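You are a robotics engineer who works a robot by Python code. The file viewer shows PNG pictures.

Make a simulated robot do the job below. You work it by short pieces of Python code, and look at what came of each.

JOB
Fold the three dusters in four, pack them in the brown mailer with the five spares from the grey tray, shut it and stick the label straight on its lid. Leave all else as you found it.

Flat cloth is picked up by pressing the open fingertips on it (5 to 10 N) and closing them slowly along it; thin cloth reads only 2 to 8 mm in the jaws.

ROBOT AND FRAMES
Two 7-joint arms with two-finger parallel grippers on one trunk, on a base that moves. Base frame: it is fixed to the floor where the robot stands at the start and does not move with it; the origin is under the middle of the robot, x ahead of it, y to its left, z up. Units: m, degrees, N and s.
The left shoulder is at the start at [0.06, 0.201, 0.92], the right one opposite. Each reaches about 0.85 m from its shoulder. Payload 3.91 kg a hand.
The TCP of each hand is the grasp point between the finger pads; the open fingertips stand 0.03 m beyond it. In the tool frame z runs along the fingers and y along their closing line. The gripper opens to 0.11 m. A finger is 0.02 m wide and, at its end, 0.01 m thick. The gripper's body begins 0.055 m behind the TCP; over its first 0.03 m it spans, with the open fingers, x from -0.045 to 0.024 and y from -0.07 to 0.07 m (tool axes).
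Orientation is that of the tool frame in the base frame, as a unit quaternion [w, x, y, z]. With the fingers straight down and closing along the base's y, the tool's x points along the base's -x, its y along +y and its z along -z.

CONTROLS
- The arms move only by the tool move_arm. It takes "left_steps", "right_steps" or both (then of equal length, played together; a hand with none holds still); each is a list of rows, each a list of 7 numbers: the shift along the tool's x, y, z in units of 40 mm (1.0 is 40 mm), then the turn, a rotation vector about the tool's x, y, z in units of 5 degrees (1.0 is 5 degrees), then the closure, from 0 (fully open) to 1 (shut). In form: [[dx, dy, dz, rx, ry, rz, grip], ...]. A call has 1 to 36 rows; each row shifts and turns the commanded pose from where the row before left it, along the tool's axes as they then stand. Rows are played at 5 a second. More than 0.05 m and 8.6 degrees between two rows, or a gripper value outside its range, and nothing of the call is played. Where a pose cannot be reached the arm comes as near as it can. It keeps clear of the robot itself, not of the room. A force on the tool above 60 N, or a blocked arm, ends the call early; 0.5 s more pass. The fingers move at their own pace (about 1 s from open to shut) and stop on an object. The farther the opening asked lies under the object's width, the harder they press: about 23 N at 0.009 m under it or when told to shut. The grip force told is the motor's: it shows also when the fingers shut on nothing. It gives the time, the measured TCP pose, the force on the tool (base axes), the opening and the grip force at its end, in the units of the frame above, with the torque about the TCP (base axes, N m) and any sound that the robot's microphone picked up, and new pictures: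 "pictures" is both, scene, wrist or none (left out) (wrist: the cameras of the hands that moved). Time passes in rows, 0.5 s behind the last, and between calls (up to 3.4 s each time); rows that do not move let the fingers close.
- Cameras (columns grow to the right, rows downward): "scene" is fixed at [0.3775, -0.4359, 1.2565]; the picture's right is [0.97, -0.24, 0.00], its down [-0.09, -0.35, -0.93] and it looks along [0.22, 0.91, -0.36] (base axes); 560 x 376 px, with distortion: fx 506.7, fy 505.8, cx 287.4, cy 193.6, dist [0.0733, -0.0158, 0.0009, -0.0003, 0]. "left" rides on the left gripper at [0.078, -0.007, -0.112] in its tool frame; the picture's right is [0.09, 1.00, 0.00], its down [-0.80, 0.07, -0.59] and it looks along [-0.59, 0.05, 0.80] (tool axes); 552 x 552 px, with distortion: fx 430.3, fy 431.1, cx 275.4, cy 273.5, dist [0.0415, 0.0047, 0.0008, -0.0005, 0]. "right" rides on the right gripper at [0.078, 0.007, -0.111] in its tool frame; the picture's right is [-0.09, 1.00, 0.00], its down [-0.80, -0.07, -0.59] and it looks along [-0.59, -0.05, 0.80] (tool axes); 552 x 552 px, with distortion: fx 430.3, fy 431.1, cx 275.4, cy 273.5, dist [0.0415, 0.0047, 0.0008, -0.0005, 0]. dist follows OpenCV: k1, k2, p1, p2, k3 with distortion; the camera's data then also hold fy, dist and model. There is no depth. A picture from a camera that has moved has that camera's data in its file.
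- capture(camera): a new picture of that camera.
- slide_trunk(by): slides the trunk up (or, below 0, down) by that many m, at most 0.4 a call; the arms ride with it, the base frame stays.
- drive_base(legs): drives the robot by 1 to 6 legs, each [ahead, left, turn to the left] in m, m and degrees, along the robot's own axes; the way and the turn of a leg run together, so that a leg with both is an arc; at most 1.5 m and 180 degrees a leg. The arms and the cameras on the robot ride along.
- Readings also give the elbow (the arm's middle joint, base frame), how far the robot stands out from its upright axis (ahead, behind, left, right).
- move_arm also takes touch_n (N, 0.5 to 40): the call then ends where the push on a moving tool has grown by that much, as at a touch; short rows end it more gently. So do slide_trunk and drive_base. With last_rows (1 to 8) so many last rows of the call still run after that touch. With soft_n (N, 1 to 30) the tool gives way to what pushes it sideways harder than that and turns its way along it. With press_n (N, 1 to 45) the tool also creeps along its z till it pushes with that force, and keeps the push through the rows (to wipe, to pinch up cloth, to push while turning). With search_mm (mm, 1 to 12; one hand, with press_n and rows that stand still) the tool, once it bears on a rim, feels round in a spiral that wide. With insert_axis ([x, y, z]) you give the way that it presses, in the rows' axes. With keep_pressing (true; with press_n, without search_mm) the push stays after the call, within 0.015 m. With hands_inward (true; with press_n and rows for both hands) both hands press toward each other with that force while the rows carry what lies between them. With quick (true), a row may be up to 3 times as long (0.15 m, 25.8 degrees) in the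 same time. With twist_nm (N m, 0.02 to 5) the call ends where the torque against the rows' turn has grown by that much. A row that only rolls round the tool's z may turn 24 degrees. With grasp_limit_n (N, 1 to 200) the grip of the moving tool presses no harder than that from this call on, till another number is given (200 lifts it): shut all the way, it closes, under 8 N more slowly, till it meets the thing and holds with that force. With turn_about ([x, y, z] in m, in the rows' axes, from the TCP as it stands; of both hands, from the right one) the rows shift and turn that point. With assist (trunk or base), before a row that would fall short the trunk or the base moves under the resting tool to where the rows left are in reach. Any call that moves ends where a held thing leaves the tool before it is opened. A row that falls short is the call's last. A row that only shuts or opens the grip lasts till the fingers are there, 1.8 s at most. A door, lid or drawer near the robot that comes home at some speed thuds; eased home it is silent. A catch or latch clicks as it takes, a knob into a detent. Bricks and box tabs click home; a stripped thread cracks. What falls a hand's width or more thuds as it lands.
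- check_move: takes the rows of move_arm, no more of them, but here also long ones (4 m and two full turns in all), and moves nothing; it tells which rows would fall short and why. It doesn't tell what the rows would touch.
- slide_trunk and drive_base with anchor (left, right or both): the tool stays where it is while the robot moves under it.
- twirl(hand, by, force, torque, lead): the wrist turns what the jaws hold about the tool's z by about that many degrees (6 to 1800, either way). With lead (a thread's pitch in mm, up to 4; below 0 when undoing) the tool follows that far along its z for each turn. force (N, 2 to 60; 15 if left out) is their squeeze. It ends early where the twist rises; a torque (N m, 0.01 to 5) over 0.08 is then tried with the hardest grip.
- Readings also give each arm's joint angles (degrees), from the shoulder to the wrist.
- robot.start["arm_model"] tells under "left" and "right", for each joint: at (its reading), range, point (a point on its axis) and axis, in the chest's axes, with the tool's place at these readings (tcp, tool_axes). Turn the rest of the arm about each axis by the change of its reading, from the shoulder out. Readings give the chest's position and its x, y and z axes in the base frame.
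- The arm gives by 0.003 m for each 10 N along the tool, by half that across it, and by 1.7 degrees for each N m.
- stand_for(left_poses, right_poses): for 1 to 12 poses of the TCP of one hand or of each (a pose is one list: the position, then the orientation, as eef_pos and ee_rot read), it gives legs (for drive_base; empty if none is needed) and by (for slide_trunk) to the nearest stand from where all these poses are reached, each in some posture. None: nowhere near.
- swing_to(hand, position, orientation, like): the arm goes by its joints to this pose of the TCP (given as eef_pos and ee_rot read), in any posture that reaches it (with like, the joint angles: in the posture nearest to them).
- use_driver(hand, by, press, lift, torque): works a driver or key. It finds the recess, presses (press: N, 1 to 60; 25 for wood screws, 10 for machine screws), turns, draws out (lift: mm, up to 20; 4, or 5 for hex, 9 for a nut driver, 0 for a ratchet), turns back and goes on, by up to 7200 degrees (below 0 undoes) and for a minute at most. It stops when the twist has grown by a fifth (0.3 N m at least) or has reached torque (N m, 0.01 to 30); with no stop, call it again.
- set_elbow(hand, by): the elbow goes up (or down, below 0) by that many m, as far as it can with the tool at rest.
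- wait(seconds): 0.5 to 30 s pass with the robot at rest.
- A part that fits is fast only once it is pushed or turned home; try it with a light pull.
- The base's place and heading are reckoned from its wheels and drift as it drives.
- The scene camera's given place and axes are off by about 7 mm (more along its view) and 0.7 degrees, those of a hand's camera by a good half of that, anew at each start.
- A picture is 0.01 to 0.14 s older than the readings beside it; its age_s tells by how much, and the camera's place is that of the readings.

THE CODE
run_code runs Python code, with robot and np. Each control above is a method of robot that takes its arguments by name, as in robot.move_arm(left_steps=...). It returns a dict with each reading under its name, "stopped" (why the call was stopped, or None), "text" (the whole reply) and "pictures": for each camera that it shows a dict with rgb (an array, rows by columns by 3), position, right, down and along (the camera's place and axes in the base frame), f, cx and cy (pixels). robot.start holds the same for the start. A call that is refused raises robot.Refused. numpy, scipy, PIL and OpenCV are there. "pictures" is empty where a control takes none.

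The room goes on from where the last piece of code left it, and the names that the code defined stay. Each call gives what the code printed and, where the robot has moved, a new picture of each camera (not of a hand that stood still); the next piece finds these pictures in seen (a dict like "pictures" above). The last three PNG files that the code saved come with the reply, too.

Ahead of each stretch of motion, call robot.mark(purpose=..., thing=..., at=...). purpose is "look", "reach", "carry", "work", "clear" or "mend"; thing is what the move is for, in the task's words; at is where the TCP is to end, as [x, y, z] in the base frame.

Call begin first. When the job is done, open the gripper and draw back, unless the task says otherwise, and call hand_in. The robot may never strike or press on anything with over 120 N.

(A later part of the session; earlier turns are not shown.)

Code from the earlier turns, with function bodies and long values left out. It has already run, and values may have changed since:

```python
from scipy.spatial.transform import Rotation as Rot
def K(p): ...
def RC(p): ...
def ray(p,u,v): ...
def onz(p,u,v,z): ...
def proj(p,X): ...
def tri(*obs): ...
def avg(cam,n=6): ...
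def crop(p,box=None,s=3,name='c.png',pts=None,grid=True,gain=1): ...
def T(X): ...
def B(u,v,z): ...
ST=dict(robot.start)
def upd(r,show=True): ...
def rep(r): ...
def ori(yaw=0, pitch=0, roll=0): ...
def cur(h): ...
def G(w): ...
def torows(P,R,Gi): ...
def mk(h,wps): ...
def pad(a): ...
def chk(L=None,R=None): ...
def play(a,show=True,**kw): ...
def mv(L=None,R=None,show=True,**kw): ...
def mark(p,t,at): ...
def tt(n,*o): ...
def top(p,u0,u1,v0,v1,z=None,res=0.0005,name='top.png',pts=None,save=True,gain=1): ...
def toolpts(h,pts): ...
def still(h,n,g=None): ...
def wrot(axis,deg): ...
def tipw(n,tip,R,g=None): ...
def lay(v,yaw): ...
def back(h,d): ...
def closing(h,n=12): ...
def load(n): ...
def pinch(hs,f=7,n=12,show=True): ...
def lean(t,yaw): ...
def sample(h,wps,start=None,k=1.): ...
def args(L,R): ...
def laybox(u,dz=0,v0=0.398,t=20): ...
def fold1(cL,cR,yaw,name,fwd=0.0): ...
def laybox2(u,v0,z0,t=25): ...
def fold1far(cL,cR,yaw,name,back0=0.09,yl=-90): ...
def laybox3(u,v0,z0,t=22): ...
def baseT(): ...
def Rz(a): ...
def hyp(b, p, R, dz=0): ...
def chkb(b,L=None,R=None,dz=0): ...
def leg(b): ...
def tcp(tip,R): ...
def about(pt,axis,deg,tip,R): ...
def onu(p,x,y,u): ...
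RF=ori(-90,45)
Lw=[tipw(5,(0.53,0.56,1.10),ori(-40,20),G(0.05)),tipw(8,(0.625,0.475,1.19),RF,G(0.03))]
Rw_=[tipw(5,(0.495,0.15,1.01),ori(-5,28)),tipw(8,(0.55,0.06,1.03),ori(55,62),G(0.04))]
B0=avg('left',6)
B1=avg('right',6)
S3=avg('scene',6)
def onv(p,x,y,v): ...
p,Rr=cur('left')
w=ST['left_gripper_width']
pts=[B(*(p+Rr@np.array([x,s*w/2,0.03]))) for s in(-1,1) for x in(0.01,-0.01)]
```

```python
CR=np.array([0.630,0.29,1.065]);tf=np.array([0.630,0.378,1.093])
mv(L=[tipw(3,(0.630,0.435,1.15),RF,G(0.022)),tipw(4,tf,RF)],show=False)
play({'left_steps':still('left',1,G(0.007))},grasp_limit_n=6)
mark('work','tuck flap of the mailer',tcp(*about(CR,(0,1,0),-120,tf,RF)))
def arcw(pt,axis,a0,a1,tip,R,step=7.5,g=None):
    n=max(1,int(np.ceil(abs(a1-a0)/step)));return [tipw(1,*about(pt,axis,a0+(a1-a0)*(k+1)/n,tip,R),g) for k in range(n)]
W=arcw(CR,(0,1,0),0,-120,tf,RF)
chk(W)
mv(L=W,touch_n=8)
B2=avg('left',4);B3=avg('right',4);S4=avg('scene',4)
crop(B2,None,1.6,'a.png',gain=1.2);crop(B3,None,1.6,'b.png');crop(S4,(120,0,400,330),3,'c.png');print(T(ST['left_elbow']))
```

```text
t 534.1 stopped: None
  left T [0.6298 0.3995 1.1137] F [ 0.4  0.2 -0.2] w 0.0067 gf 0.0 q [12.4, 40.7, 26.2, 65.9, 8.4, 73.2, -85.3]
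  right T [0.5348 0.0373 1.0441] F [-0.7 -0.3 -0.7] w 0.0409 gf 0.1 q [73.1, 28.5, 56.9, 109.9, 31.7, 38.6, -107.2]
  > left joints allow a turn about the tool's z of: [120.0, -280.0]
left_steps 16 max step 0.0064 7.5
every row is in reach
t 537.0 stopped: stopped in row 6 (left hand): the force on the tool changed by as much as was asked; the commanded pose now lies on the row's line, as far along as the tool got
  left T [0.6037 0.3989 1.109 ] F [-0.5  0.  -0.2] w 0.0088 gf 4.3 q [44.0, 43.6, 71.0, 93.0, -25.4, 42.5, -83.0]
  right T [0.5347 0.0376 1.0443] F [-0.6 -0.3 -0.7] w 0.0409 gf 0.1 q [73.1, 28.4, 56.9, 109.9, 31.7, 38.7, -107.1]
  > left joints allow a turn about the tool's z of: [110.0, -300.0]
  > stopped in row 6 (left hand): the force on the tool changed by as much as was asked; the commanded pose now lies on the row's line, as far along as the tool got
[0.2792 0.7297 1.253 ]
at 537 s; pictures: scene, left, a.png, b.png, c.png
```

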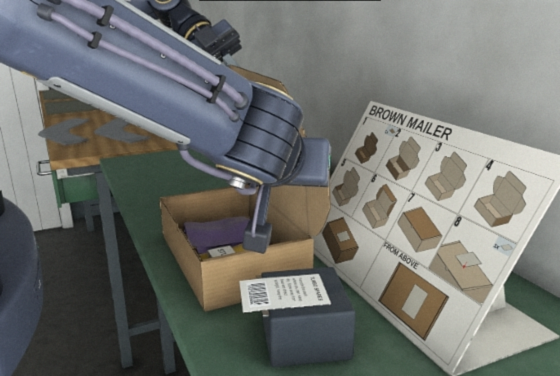

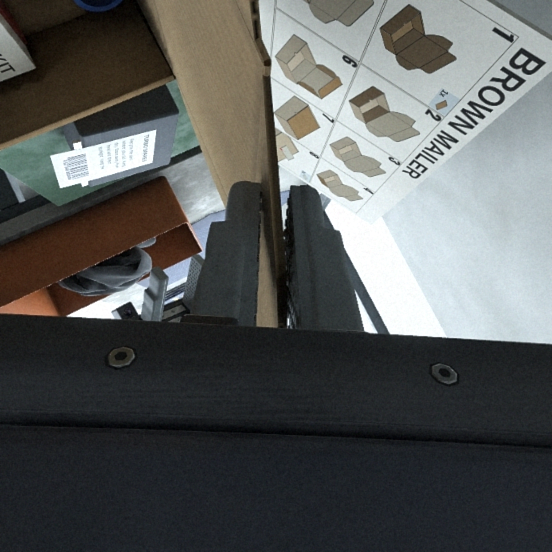

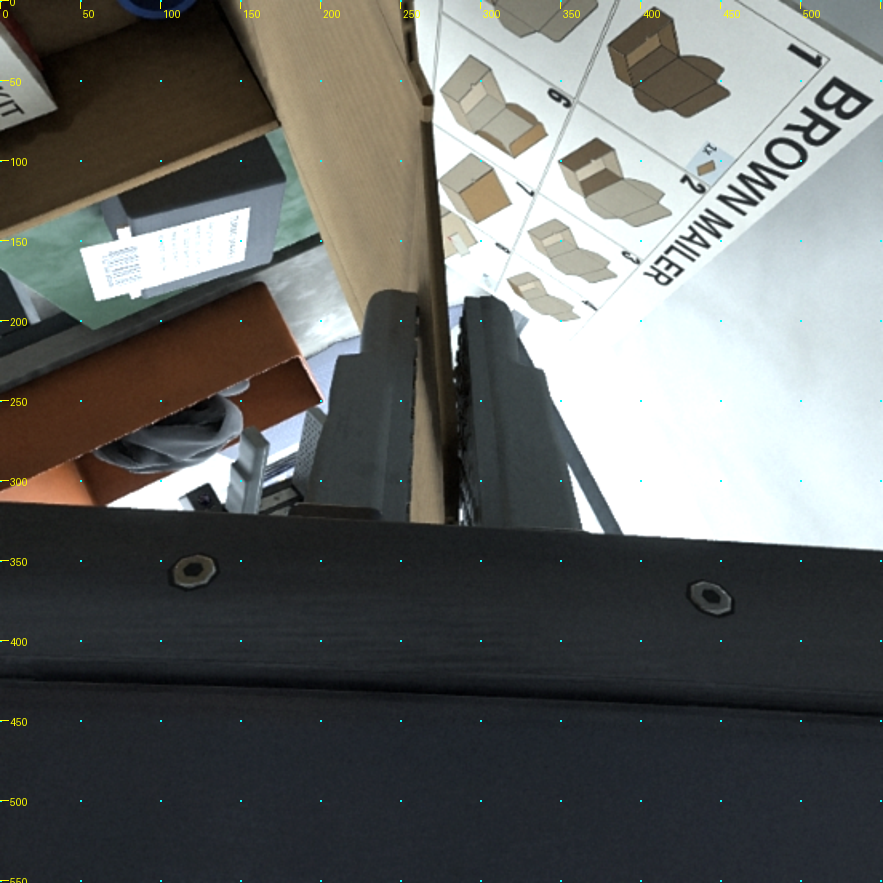

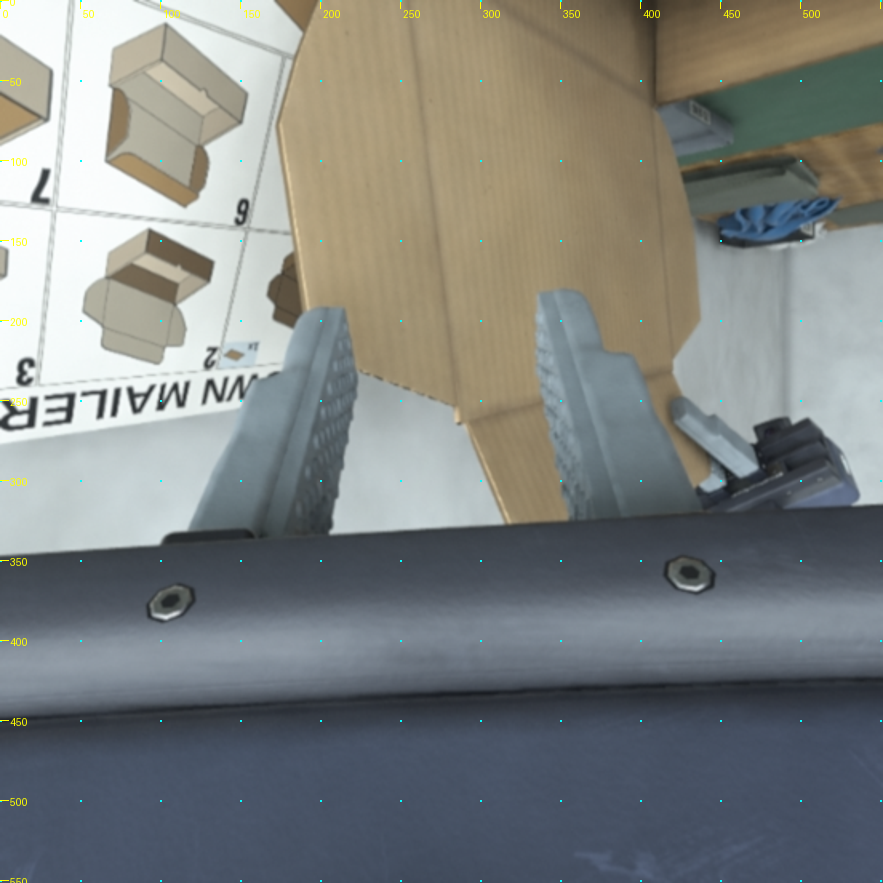

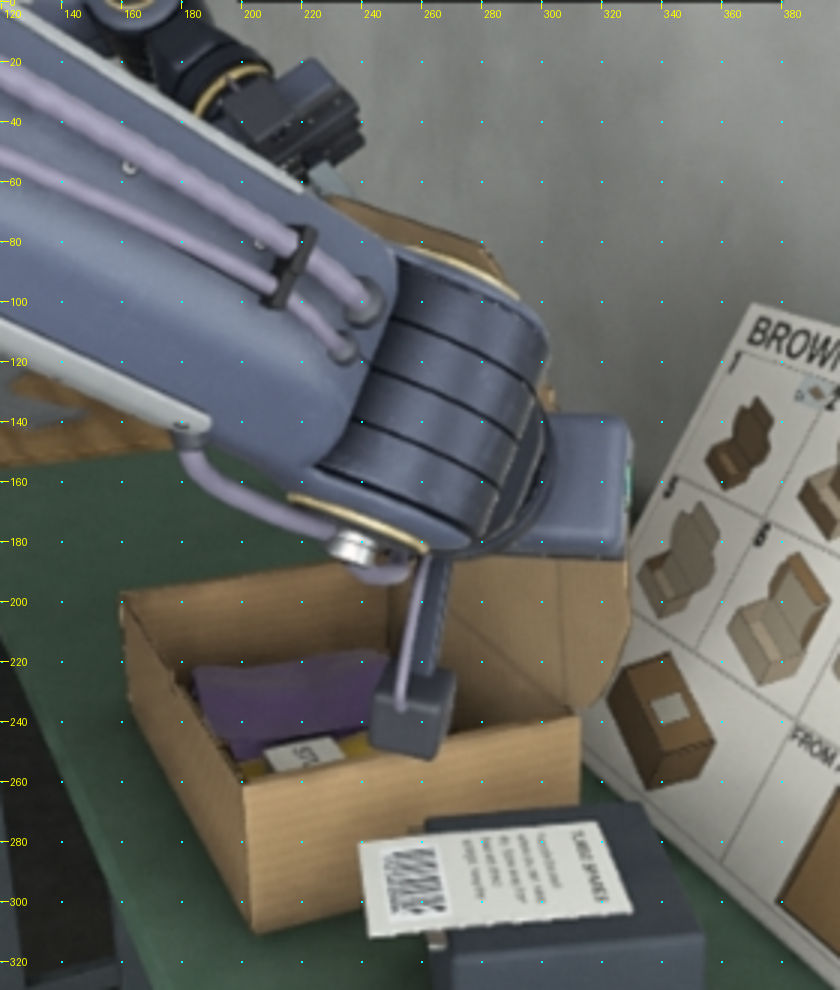

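```python
p,Rr=cur('left');rv=Rot.from_matrix(Rr@RF.T).as_rotvec(degrees=True);print(rv,p+0.03*Rr[:,2],about(CR,(0,1,0),rv[1],tf,RF)[0],T(ST['left_torque']))
CR2=CR+[0,0,0.001]
W=arcw(CR2,(0,1,0),rv[1],-92,tf+[0,0,0.001],RF,step=4)
mv(L=W,touch_n=12)
B2=avg('left',4);B3=avg('right',4);S4=avg('scene',4)
crop(B2,None,1.6,'a.png',gain=1.2);crop(B3,None,1.6,'b.png');crop(S4,(120,0,400,330),3,'c.png');print(T(ST['left_elbow']),T(ST['left_torque']))
```

```text
[ -0.4999 -30.0221  -0.4789] [0.6141 0.3775 1.0908] [0.616  0.378  1.0892] [ 0.0594  0.3248 -0.13  ]
t 540.8 stopped: None
  left T [0.5816 0.3994 1.0662] F [-0.5 -0.7  2.5] w 0.0077 gf 2.4 q [57.7, 57.6, 64.5, 120.1, -59.7, -23.7, -114.4]
  right T [0.5346 0.0375 1.0442] F [-0.6 -0.4 -0.7] w 0.0409 gf 0.1 q [73.0, 28.5, 56.9, 109.8, 31.7, 38.7, -107.0]
  > left joints allow a turn about the tool's z of: [80.0, -360.0]
[0.2638 0.7821 1.167 ] [ 0.0405  0.0936 -0.04  ]
at 541 s; pictures: scene, left, a.png, b.png, c.png
```

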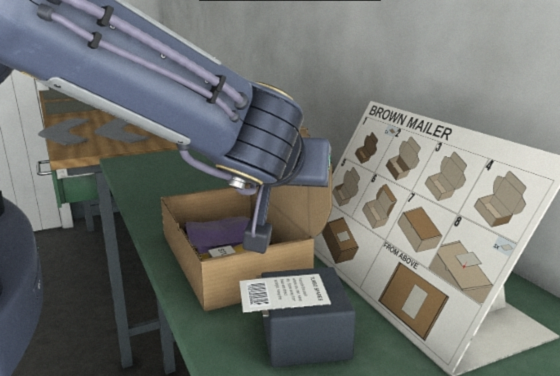

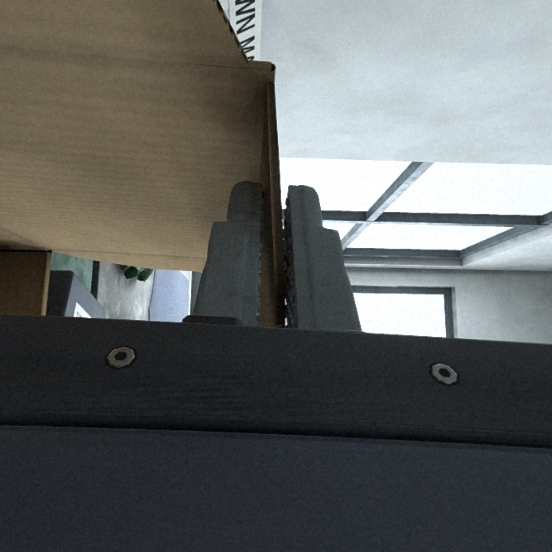

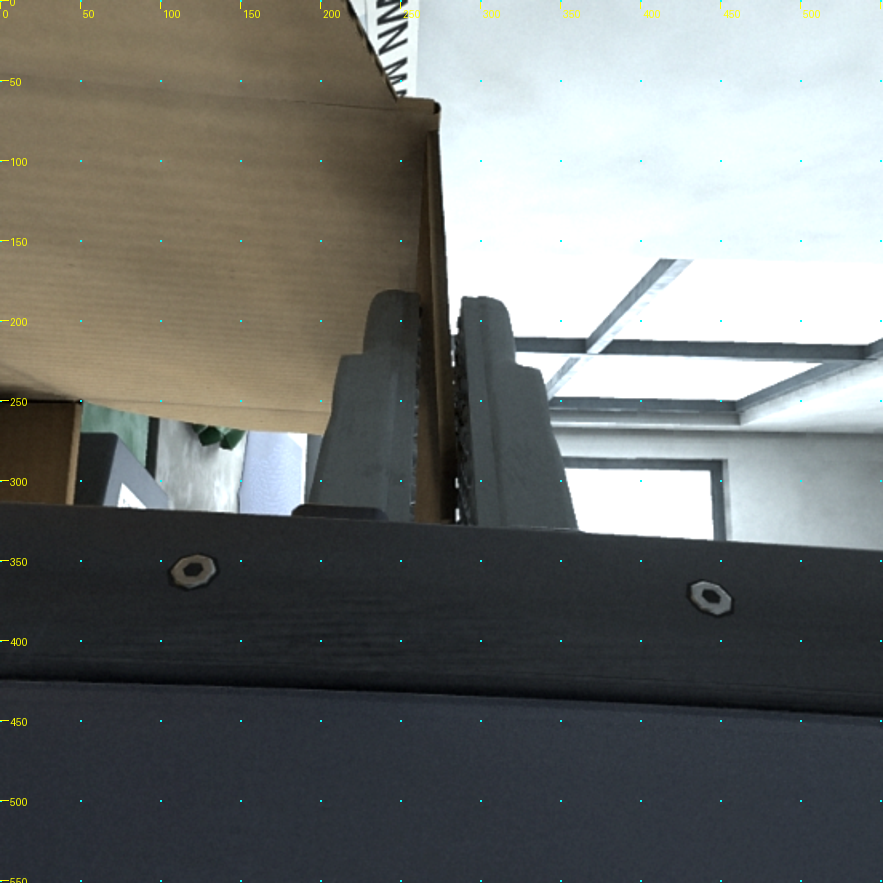

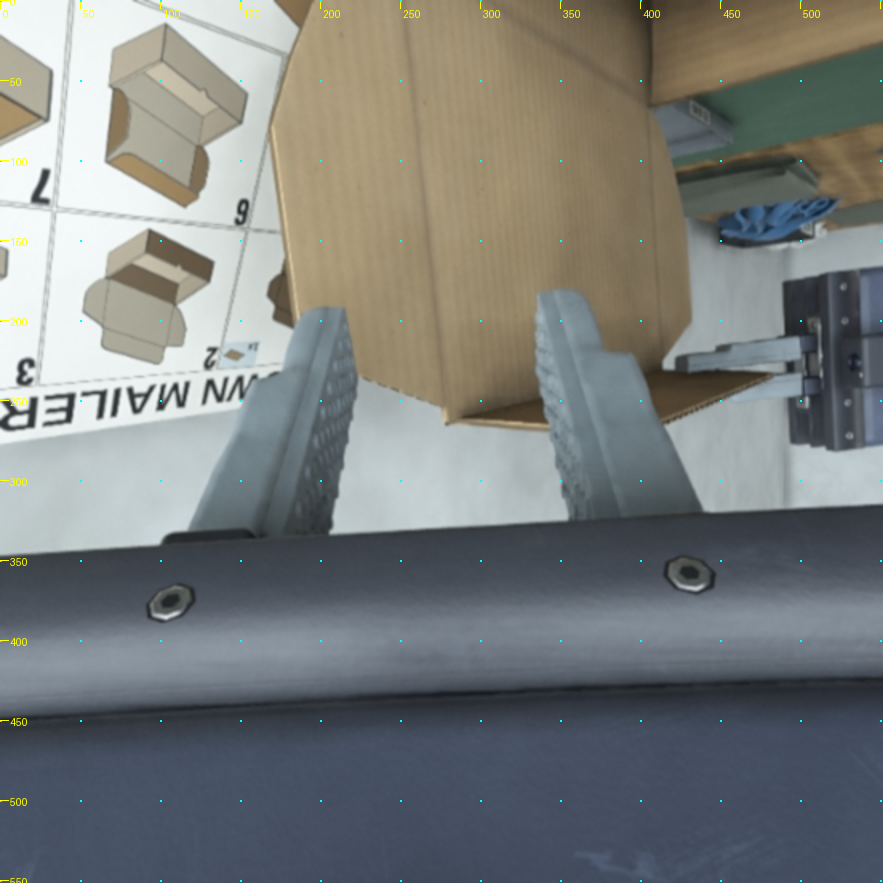

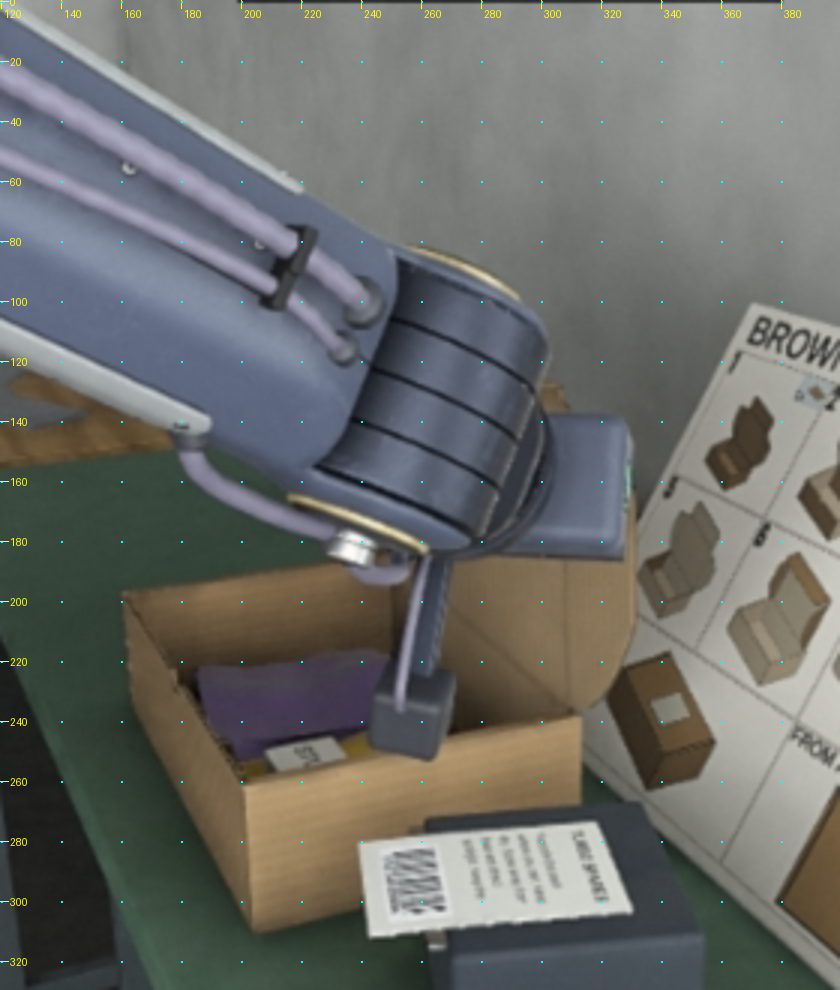

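```python
W=arcw(CR2,(0,1,0),-92,-130,tf+[0,0,0.001],RF,step=4)
chk(W)
mv(L=W,touch_n=10);print(T(ST['left_elbow']),T(ST['left_torque']))
B4=avg('right',3);crop(B4,(200,130,552,340),3,'a.png')
if ST['stopped'] is None:
    W=arcw(CR2,(0,1,0),-130,-95,tf+[0,0,0.001],RF,step=6)
    W=[(w[0],w[1],w[2],G(0.007+0.017*(k+1)/len(W))) for k,w in enumerate(W)]
    mv(L=W);print(T(ST['left_torque']))
    B2=avg('left',4);B3=avg('right',4)
    crop(B2,None,1.6,'b.png',gain=1.2);crop(B3,(200,130,552,340),3,'c.png')
```

```text
left_steps 10 max step 0.005200000000000001 3.8
every row is in reach
t 542.2 stopped: stopped in row 3 (left hand): the held thing left the tool; the commanded pose is now the measured one
  left T [0.5817 0.3992 1.0575] F [-0.3  1.4  1.9] w 0.0074 gf 1.6 q [58.9, 65.3, 63.5, 118.6, -70.4, -28.4, -119.0]
  right T [0.5346 0.0379 1.0443] F [-0.5 -0.4 -0.7] w 0.0409 gf 0.2 q [73.0, 28.4, 56.9, 109.8, 31.7, 38.7, -107.0]
  > left joints allow a turn about the tool's z of: [60.0, -360.0]
  > stopped in row 3 (left hand): the held thing left the tool; the commanded pose is now the measured one
[0.2704 0.7889 1.122 ] [ 0.0321  0.0545 -0.04  ]
at 542 s; pictures: scene, left, a.png
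```

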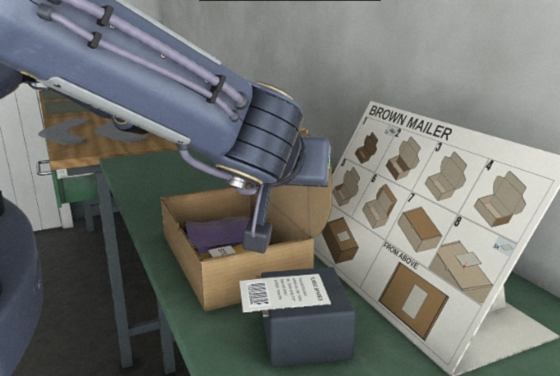

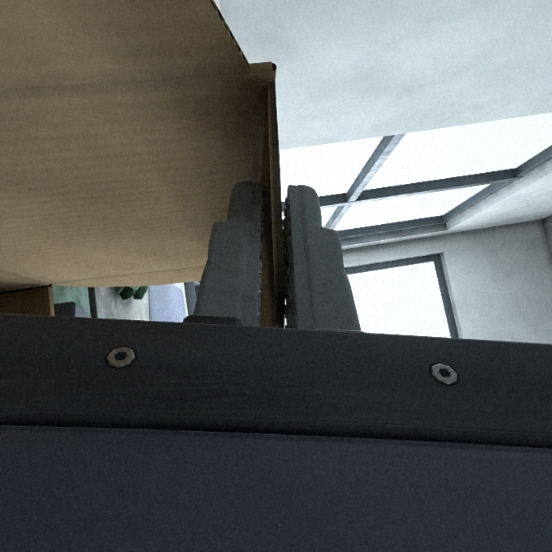

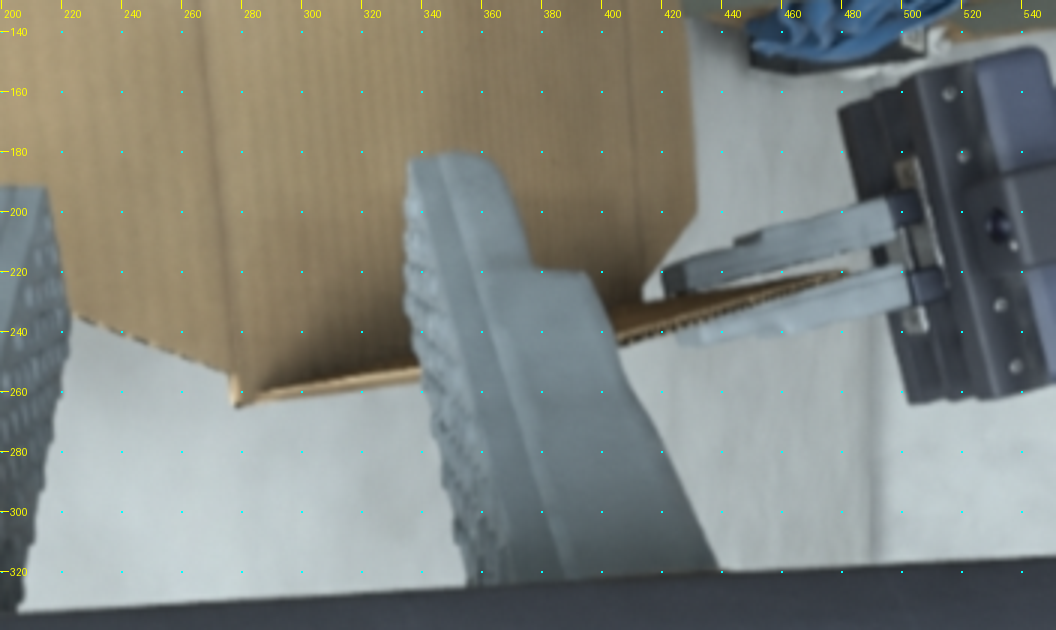

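```python
def angL():
    p,Rr=cur('left');return Rot.from_matrix(Rr@RF.T).as_rotvec(degrees=True)[1]
print(angL())
W=arcw(CR2,(0,1,0),angL(),-130,tf+[0,0,0.001],RF,step=4)
mv(L=W,touch_n=10);print(angL(),T(ST['left_elbow']),T(ST['left_torque']))
B4=avg('right',3);crop(B4,(200,130,552,340),3,'a.png')
if angL()<-125:
    W=arcw(CR2,(0,1,0),angL(),-95,tf+[0,0,0.001],RF,step=6)
    W=[(w[0],w[1],w[2],G(0.011+0.013*(k+1)/len(W))) for k,w in enumerate(W)]
    mv(L=W);print(T(ST['left_torque']))
    B2=avg('left',4);B3=avg('right',4)
    crop(B2,None,1.6,'b.png',gain=1.2);crop(B3,(200,130,552,340),3,'c.png')
```

```text
-102.47518826018486
t 544.1 stopped: None
  left T [0.5923 0.3988 1.0344] F [-0.5 -0.1  2.1] w 0.0073 gf 0.9 q [56.0, 78.8, 56.9, 105.7, -102.8, -46.5, -119.9]
  right T [0.5347 0.0377 1.0442] F [-0.6 -0.2 -0.8] w 0.0409 gf 0.1 q [73.0, 28.4, 56.9, 109.8, 31.8, 38.7, -107.0]
  > left joints allow a turn about the tool's z of: [90.0, -290.0]
-130.06745557866574 [0.2968 0.774  1.046 ] [0.0007 0.051  0.01  ]
t 546.4 stopped: None
  left T [0.5817 0.3992 1.0603] F [ 0.1 -0.3  0.8] w 0.025 gf 0.4 q [58.6, 60.9, 64.9, 119.6, -62.5, -23.7, -116.7]
  right T [0.5347 0.0376 1.0442] F [-0.7 -0.4 -0.7] w 0.0409 gf 0.1 q [73.0, 28.4, 56.8, 109.8, 31.7, 38.7, -107.1]
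  > left joints allow a turn about the tool's z of: [70.0, -360.0]
[ 0.0119  0.0077 -0.04  ]
at 546 s; pictures: scene, left, a.png, b.png, c.png
```

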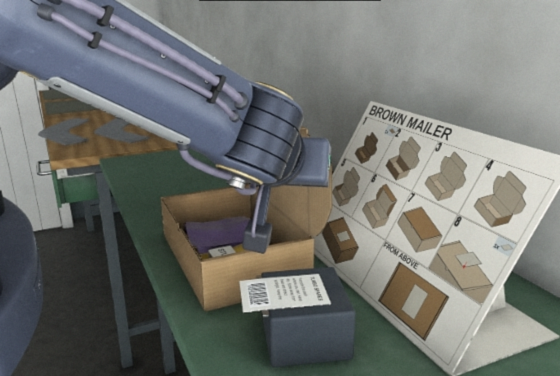

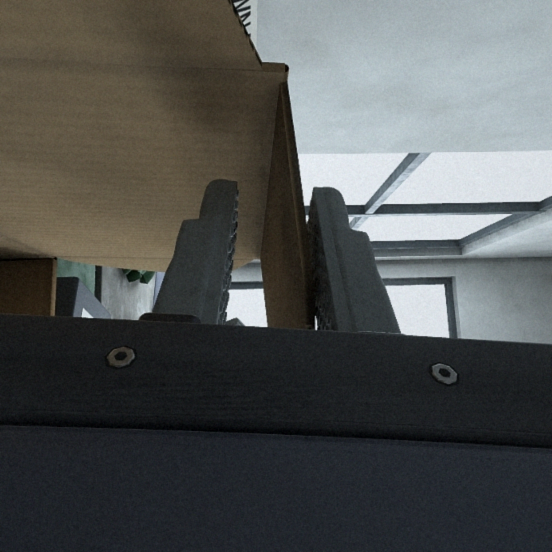

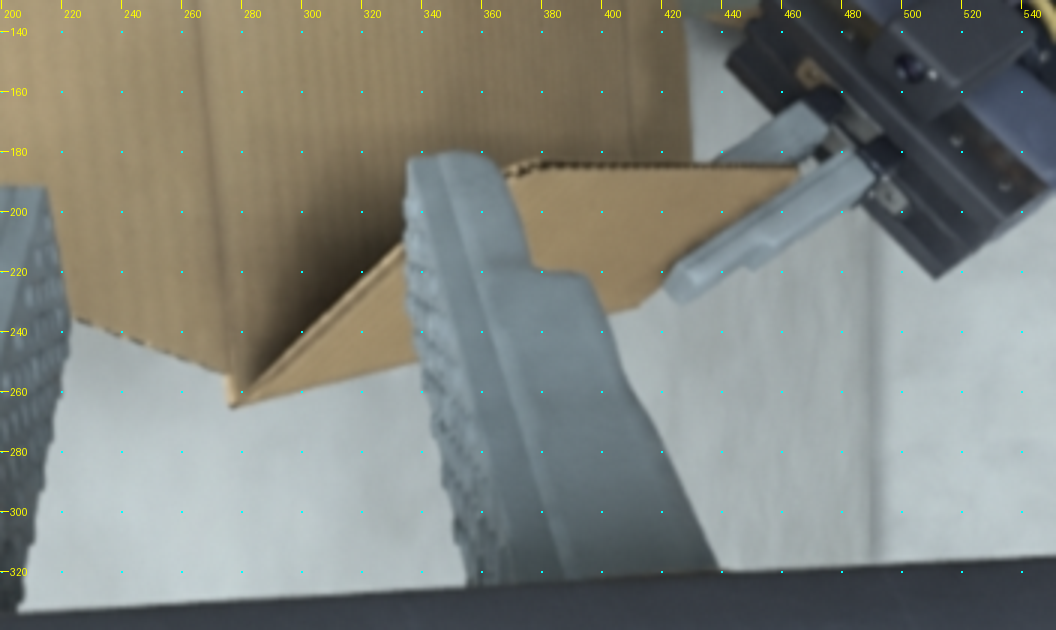

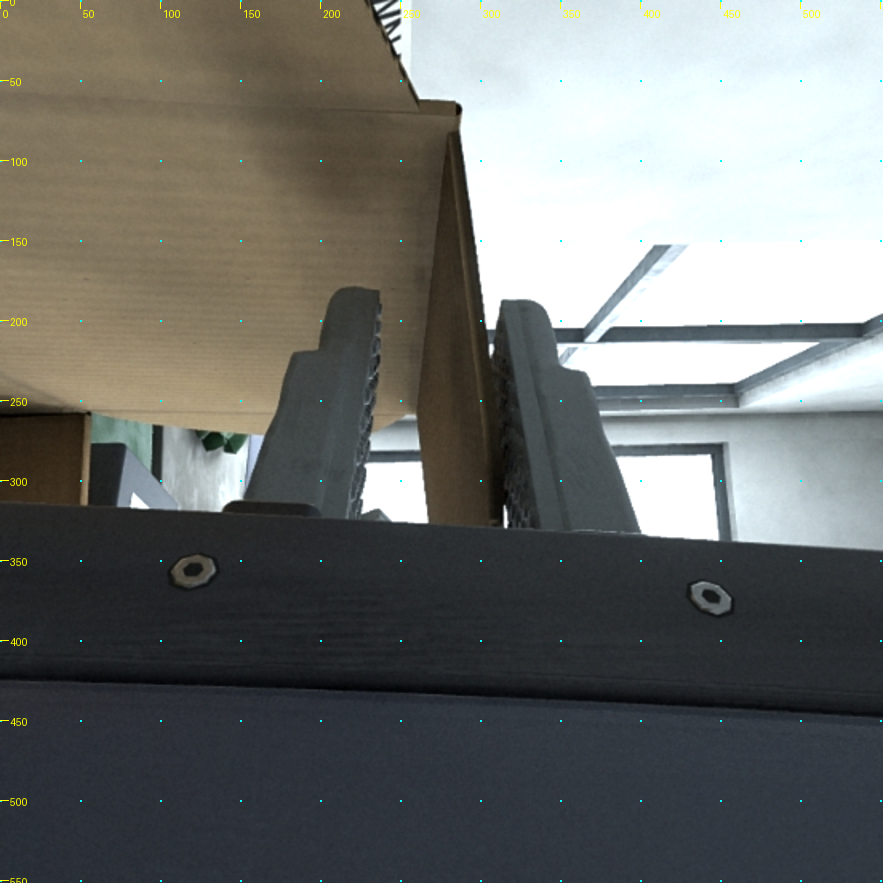

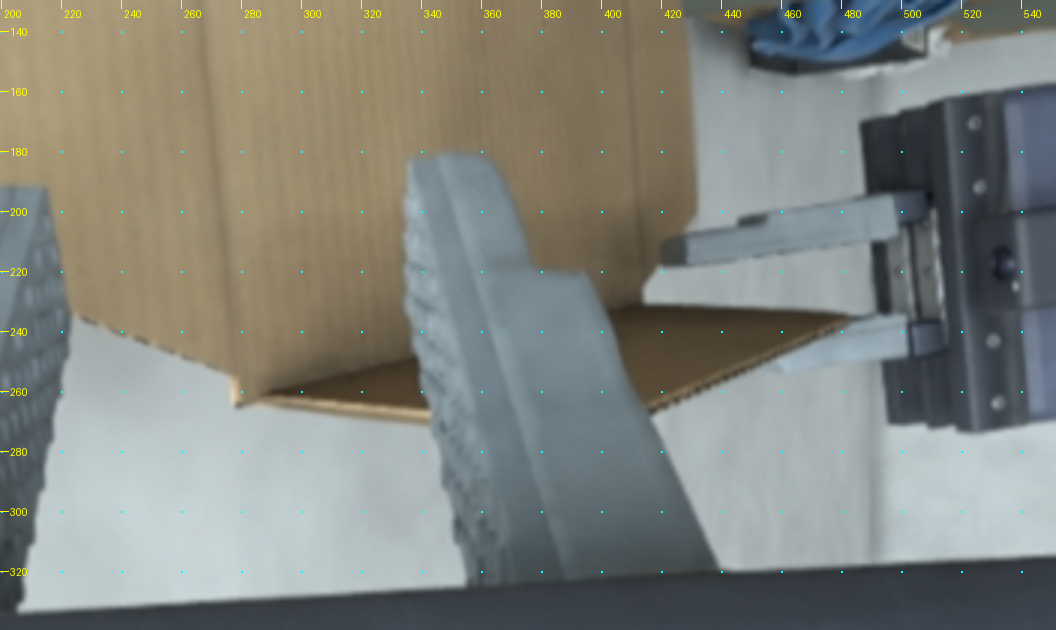

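```python
REL=ori(-90,65);RER=ori(90,65)
mark('reach','side ears of the mailer',(0.63,0.47,1.01))
Lw=[tipw(4,(0.596,0.405,1.086),wrot((0,1,0),-66)@RF),tipw(4,(0.598,0.475,1.092),wrot((0,1,0),-38)@ori(-90,52)),tipw(6,(0.627,0.535,1.037),REL)]
Rw_=[tipw(7,(0.595,0.04,1.033),ori(75,64)),tipw(7,(0.627,0.04,1.035),RER,G(0.025))]
chk(Lw,Rw_)
mv(Lw,Rw_)
C0=avg('left',6);C1=avg('right',6);S5=avg('scene',6)
crop(C0,(130,0,430,330),3.3,'a.png',gain=1.3);crop(C1,(130,0,430,330),3.3,'b.png');crop(S5,None,2,'c.png');print(T(ST['left_elbow']),T(ST['right_elbow']))
```

```text
left_steps 14 max step 0.0212 7.199999999999999
right_steps 14 max step 0.01 2.9
every row is in reach
t 550.3 stopped: None
  left T [0.6281 0.5628 1.0484] F [ 0.5  0.1 -0.3] w 0.0248 gf 0.0 q [49.5, 67.8, 76.6, 55.4, -19.2, 89.5, -86.5]
  right T [0.6268 0.0126 1.0477] F [-0.7 -0.3 -0.6] w 0.0259 gf 0.0 q [44.2, 54.8, 45.5, 56.5, 8.3, 88.1, -101.4]
  > left joints allow a turn about the tool's z of: [100.0, -290.0]
  > right joints allow a turn about the tool's z of: [290.0, -90.0]
[0.3145 0.761  1.118 ] [ 0.3181 -0.1573  1.196 ]
at 550 s; pictures: scene, right, left, a.png, b.png, c.png
```

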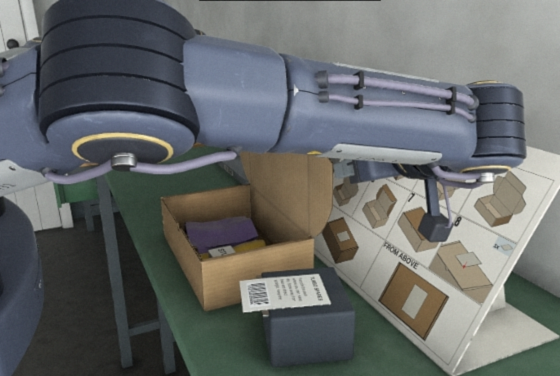

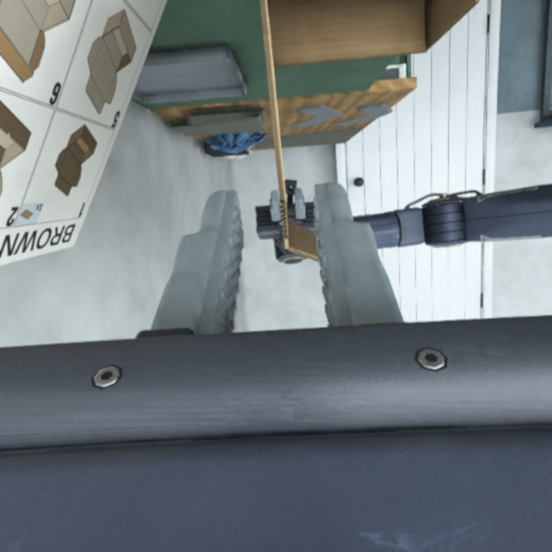

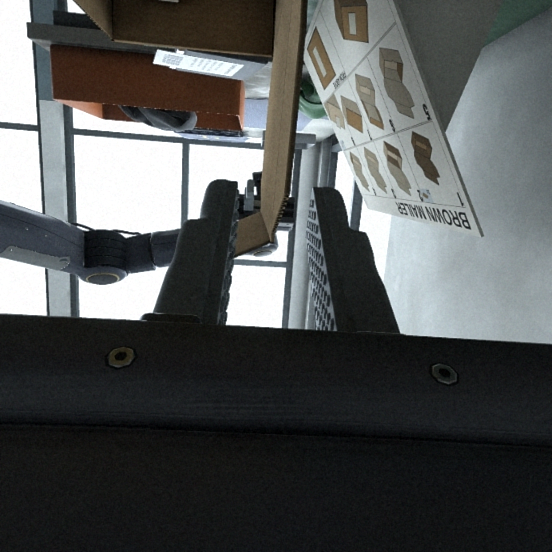

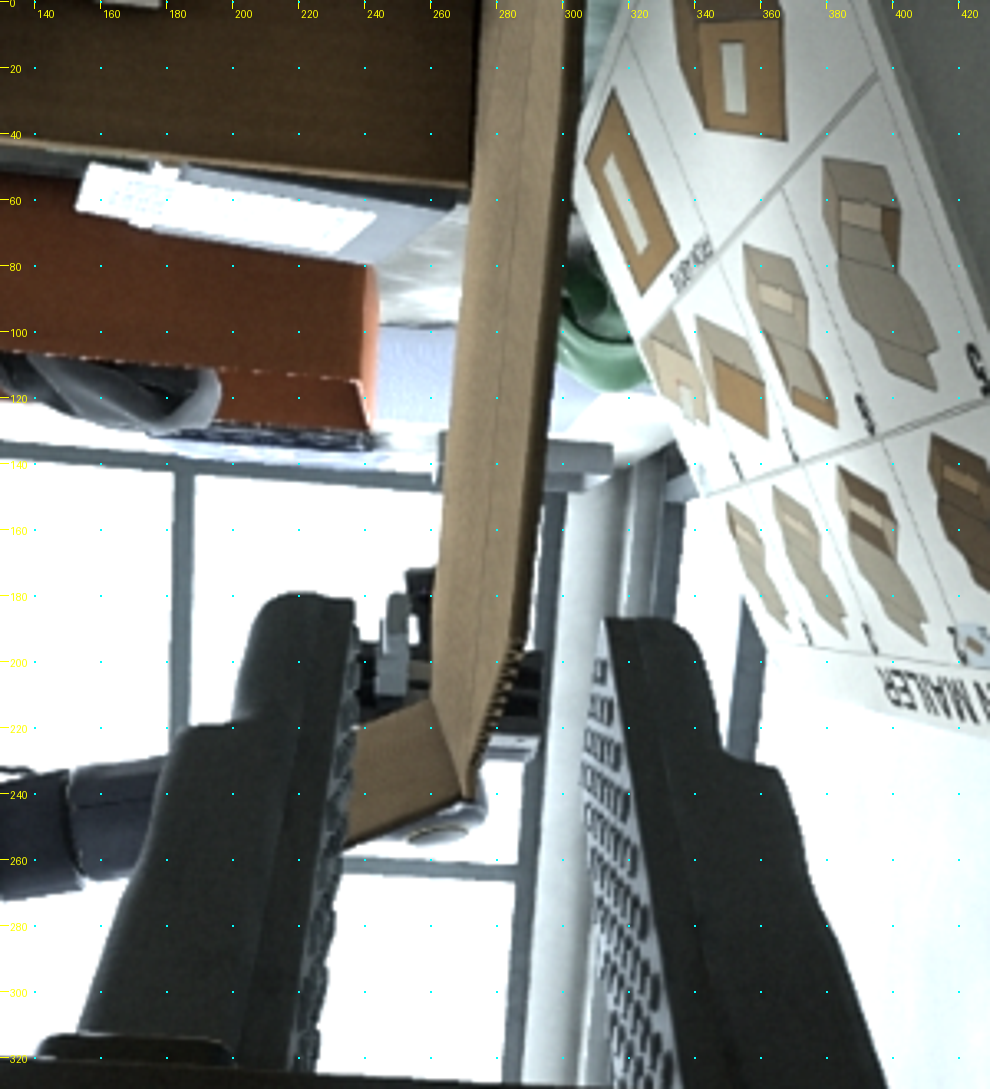

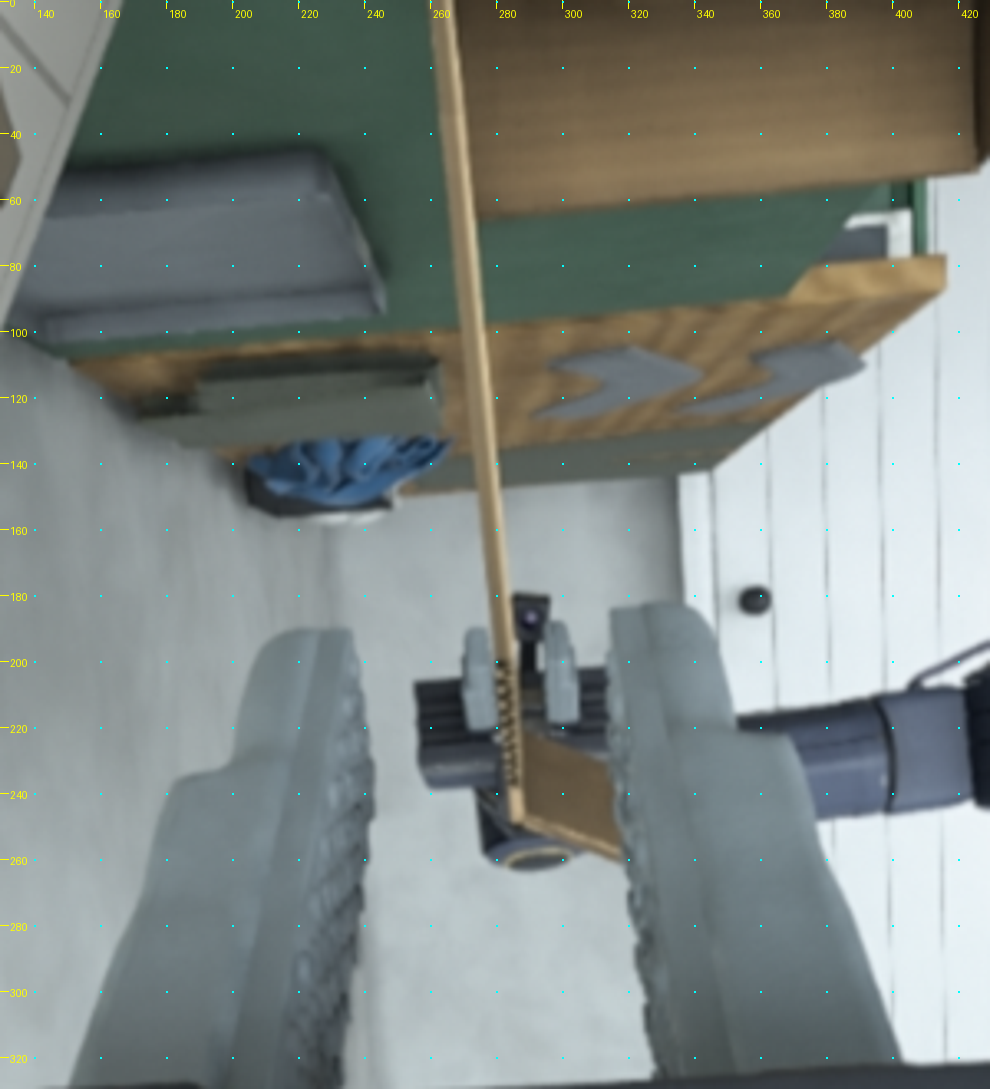

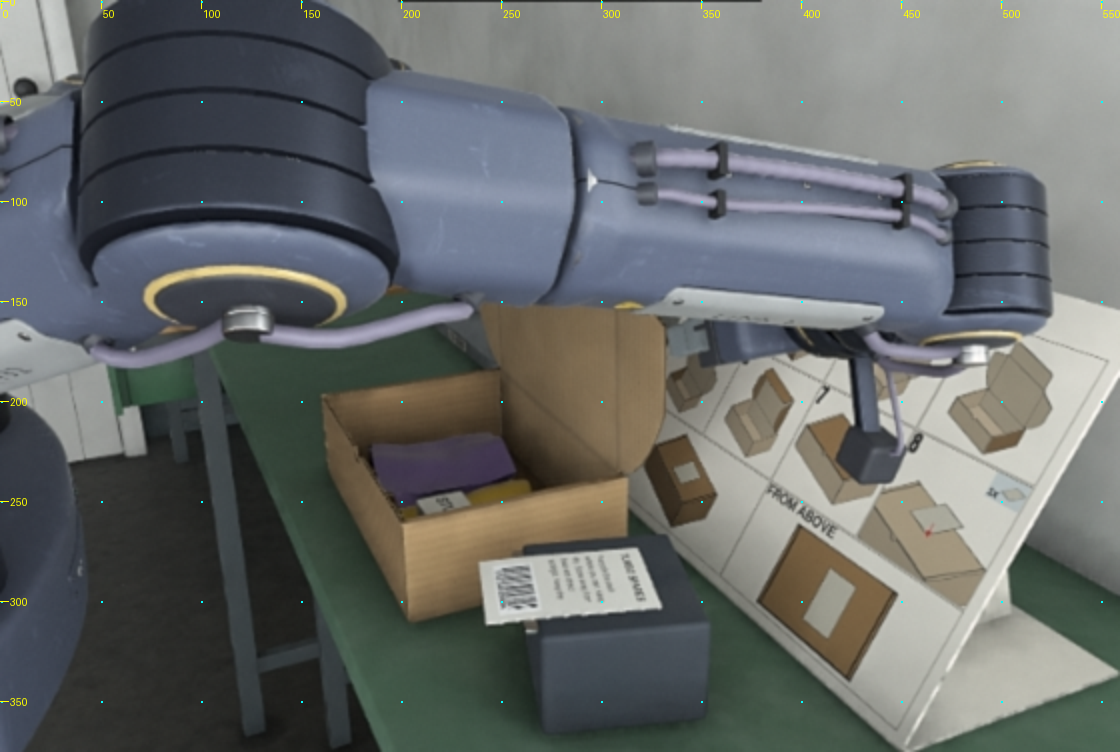

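```python
print('cams',T(C0['position']),T(C1['position']))
for q in ((263.5,2),(272,100),(281,199)): print('R edge',q,onv(C1,*q,0.085))
print('R crease',onv(C1,286,248,0.158))
for q in ((303.5,2),(295,100),(286,193)): print('L edge',q,onv(C0,*q,0.493))
print('L crease',onv(C0,271.5,240,0.42))
tt('R crease top',(C1,286,248),(B3,277.5,264))
tt('L crease top',(C0,271.5,240),(B2,287,65))
C3=avg('right',1)
for q in ((427,52),(272,66)): print('left wall rim from right cam',T(onz(C1,*q,0.884)))
for q in ((140,42.5),(271,57)): print('right wall rim from left cam',T(onz(C0,*q,0.884)))
# flap angle
a=onv(C1,286,248,0.162);b_=onv(C1,316,259,0.162);print('flap',np.degrees(np.arctan2(a[0]-b_[0],b_[2]-a[2])))
crop(B2,(150,20,330,130),6,'a.png',gain=1.5)
```

```text
cams [0.6227 0.6967 1.0237] [ 0.6206 -0.1215  1.0245]
R edge (263.5, 2) [0.6268 0.085  0.9469]
R edge (272, 100) [0.6264 0.085  0.9861]
R edge (281, 199) [0.6258 0.085  1.03  ]
R crease [0.6268 0.158  1.0637]
L edge (303.5, 2) [0.6354 0.493  0.9479]
L edge (295, 100) [0.6351 0.493  0.9864]
L edge (286, 193) [0.6343 0.493  1.0269]
L crease [0.6315 0.42   1.0585]
R crease top [0.6268 0.157  1.0636] [0.0001, 0.0001]
L crease top [0.6315 0.426  1.0602] [0.0025, 0.0025]
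left wall rim from right cam [0.4495 0.4421 0.884 ]
left wall rim from right cam [0.6331 0.4326 0.884 ]
right wall rim from left cam [0.4802 0.1728 0.884 ]
right wall rim from left cam [0.624  0.1675 0.884 ]
flap 65.40829159784363
at 550 s; pictures: a.png
```

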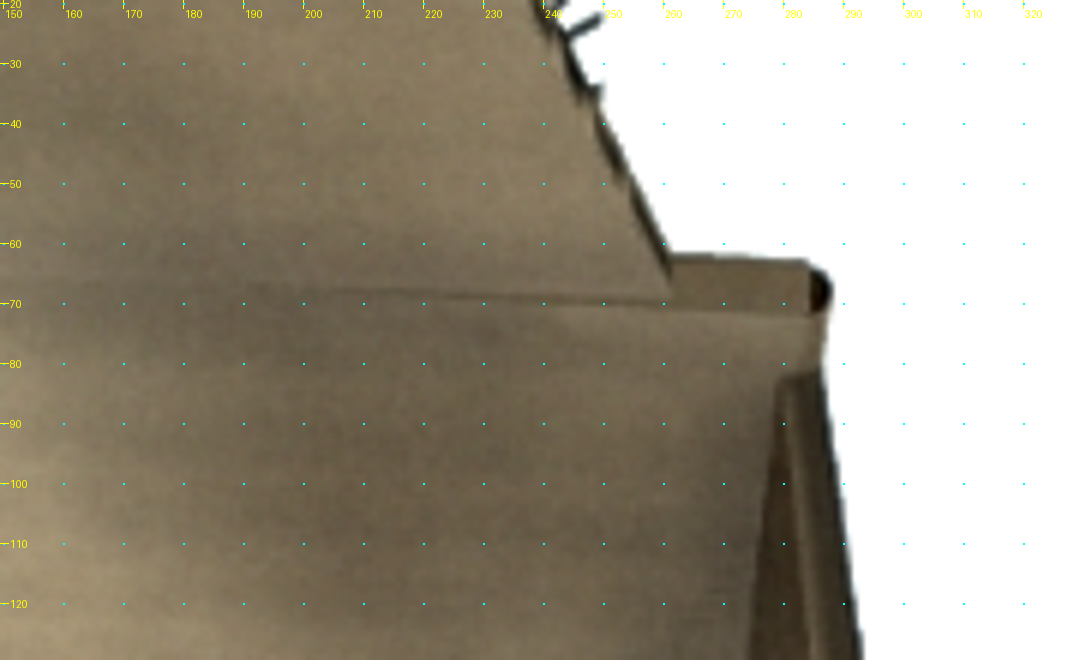

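```python
EL=np.array([0.6325,0.4225,0.99]);ER=np.array([0.6272,0.157,0.99])
tl=np.array([0.6335,0.4495,0.992]);tr=np.array([0.6269,0.130,0.992])
REL=ori(-91.5,65);RER=ori(89.3,65)
mv([tipw(3,tl-0.05*REL[:,2],REL,G(0.02)),tipw(4,tl,REL)],[tipw(3,tr-0.05*RER[:,2],RER,G(0.02)),tipw(4,tr,RER)],show=False)
play({'left_steps':still('left',1,G(0.0075)),'right_steps':still('right',1,G(0.0075))},grasp_limit_n=6)
mark('work','side ears of the mailer',tcp(*about(EL,(0,0,1),95,tl,REL)))
Lw=arcw(EL,(0,0,1),0,95,tl,REL,step=4.5);Rw_=arcw(ER,(0,0,1),0,-95,tr,RER,step=4.5)
chk(Lw,Rw_)
mv(Lw,Rw_,touch_n=12)
def yawof(h,R0_): return Rot.from_matrix(cur(h)[1]@R0_.T).as_rotvec(degrees=True)[2]
print(yawof('left',REL),yawof('right',RER),T(ST['left_torque']),T(ST['right_torque']))
```

```text
t 554.6 stopped: None
  left T [0.6338 0.4762 1.0059] F [ 0.1  0.4 -0.4] w 0.0124 gf 0.1 q [45.9, 71.6, 73.1, 65.0, -20.7, 76.3, -84.9]
  right T [0.6266 0.1024 1.0051] F [-0.4 -0.5 -0.6] w 0.0075 gf 0.1 q [41.3, 56.4, 45.3, 70.2, 8.9, 70.7, -101.9]
  > left joints allow a turn about the tool's z of: [100.0, -290.0]
  > right joints allow a turn about the tool's z of: [300.0, -100.0]
left_steps 22 max step 0.004 4.3
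right_steps 22 max step 0.004 4.3
every row is in reach
t 559.6 stopped: None
  left T [0.5775 0.4196 1.0048] F [0.1 1.5 0.4] w 0.0085 gf 0.1 q [12.0, 40.0, 34.6, 127.5, 36.7, -63.9, -52.3]
  right T [0.5718 0.1623 1.0052] F [-1.  -1.5  0.4] w 0.0079 gf 0.8 q [34.8, 63.0, 67.3, 128.8, 32.5, -86.4, -76.8]
  > left joints allow a turn about the tool's z of: [270.0, -300.0]
  > right joints allow a turn about the tool's z of: [300.0, -260.0]
94.79232135559461 -94.75212408614075 [ 0.0279  0.0349 -0.02  ] [-0.0286 -0.0859 -0.02  ]
at 560 s; pictures: scene, right, left
```

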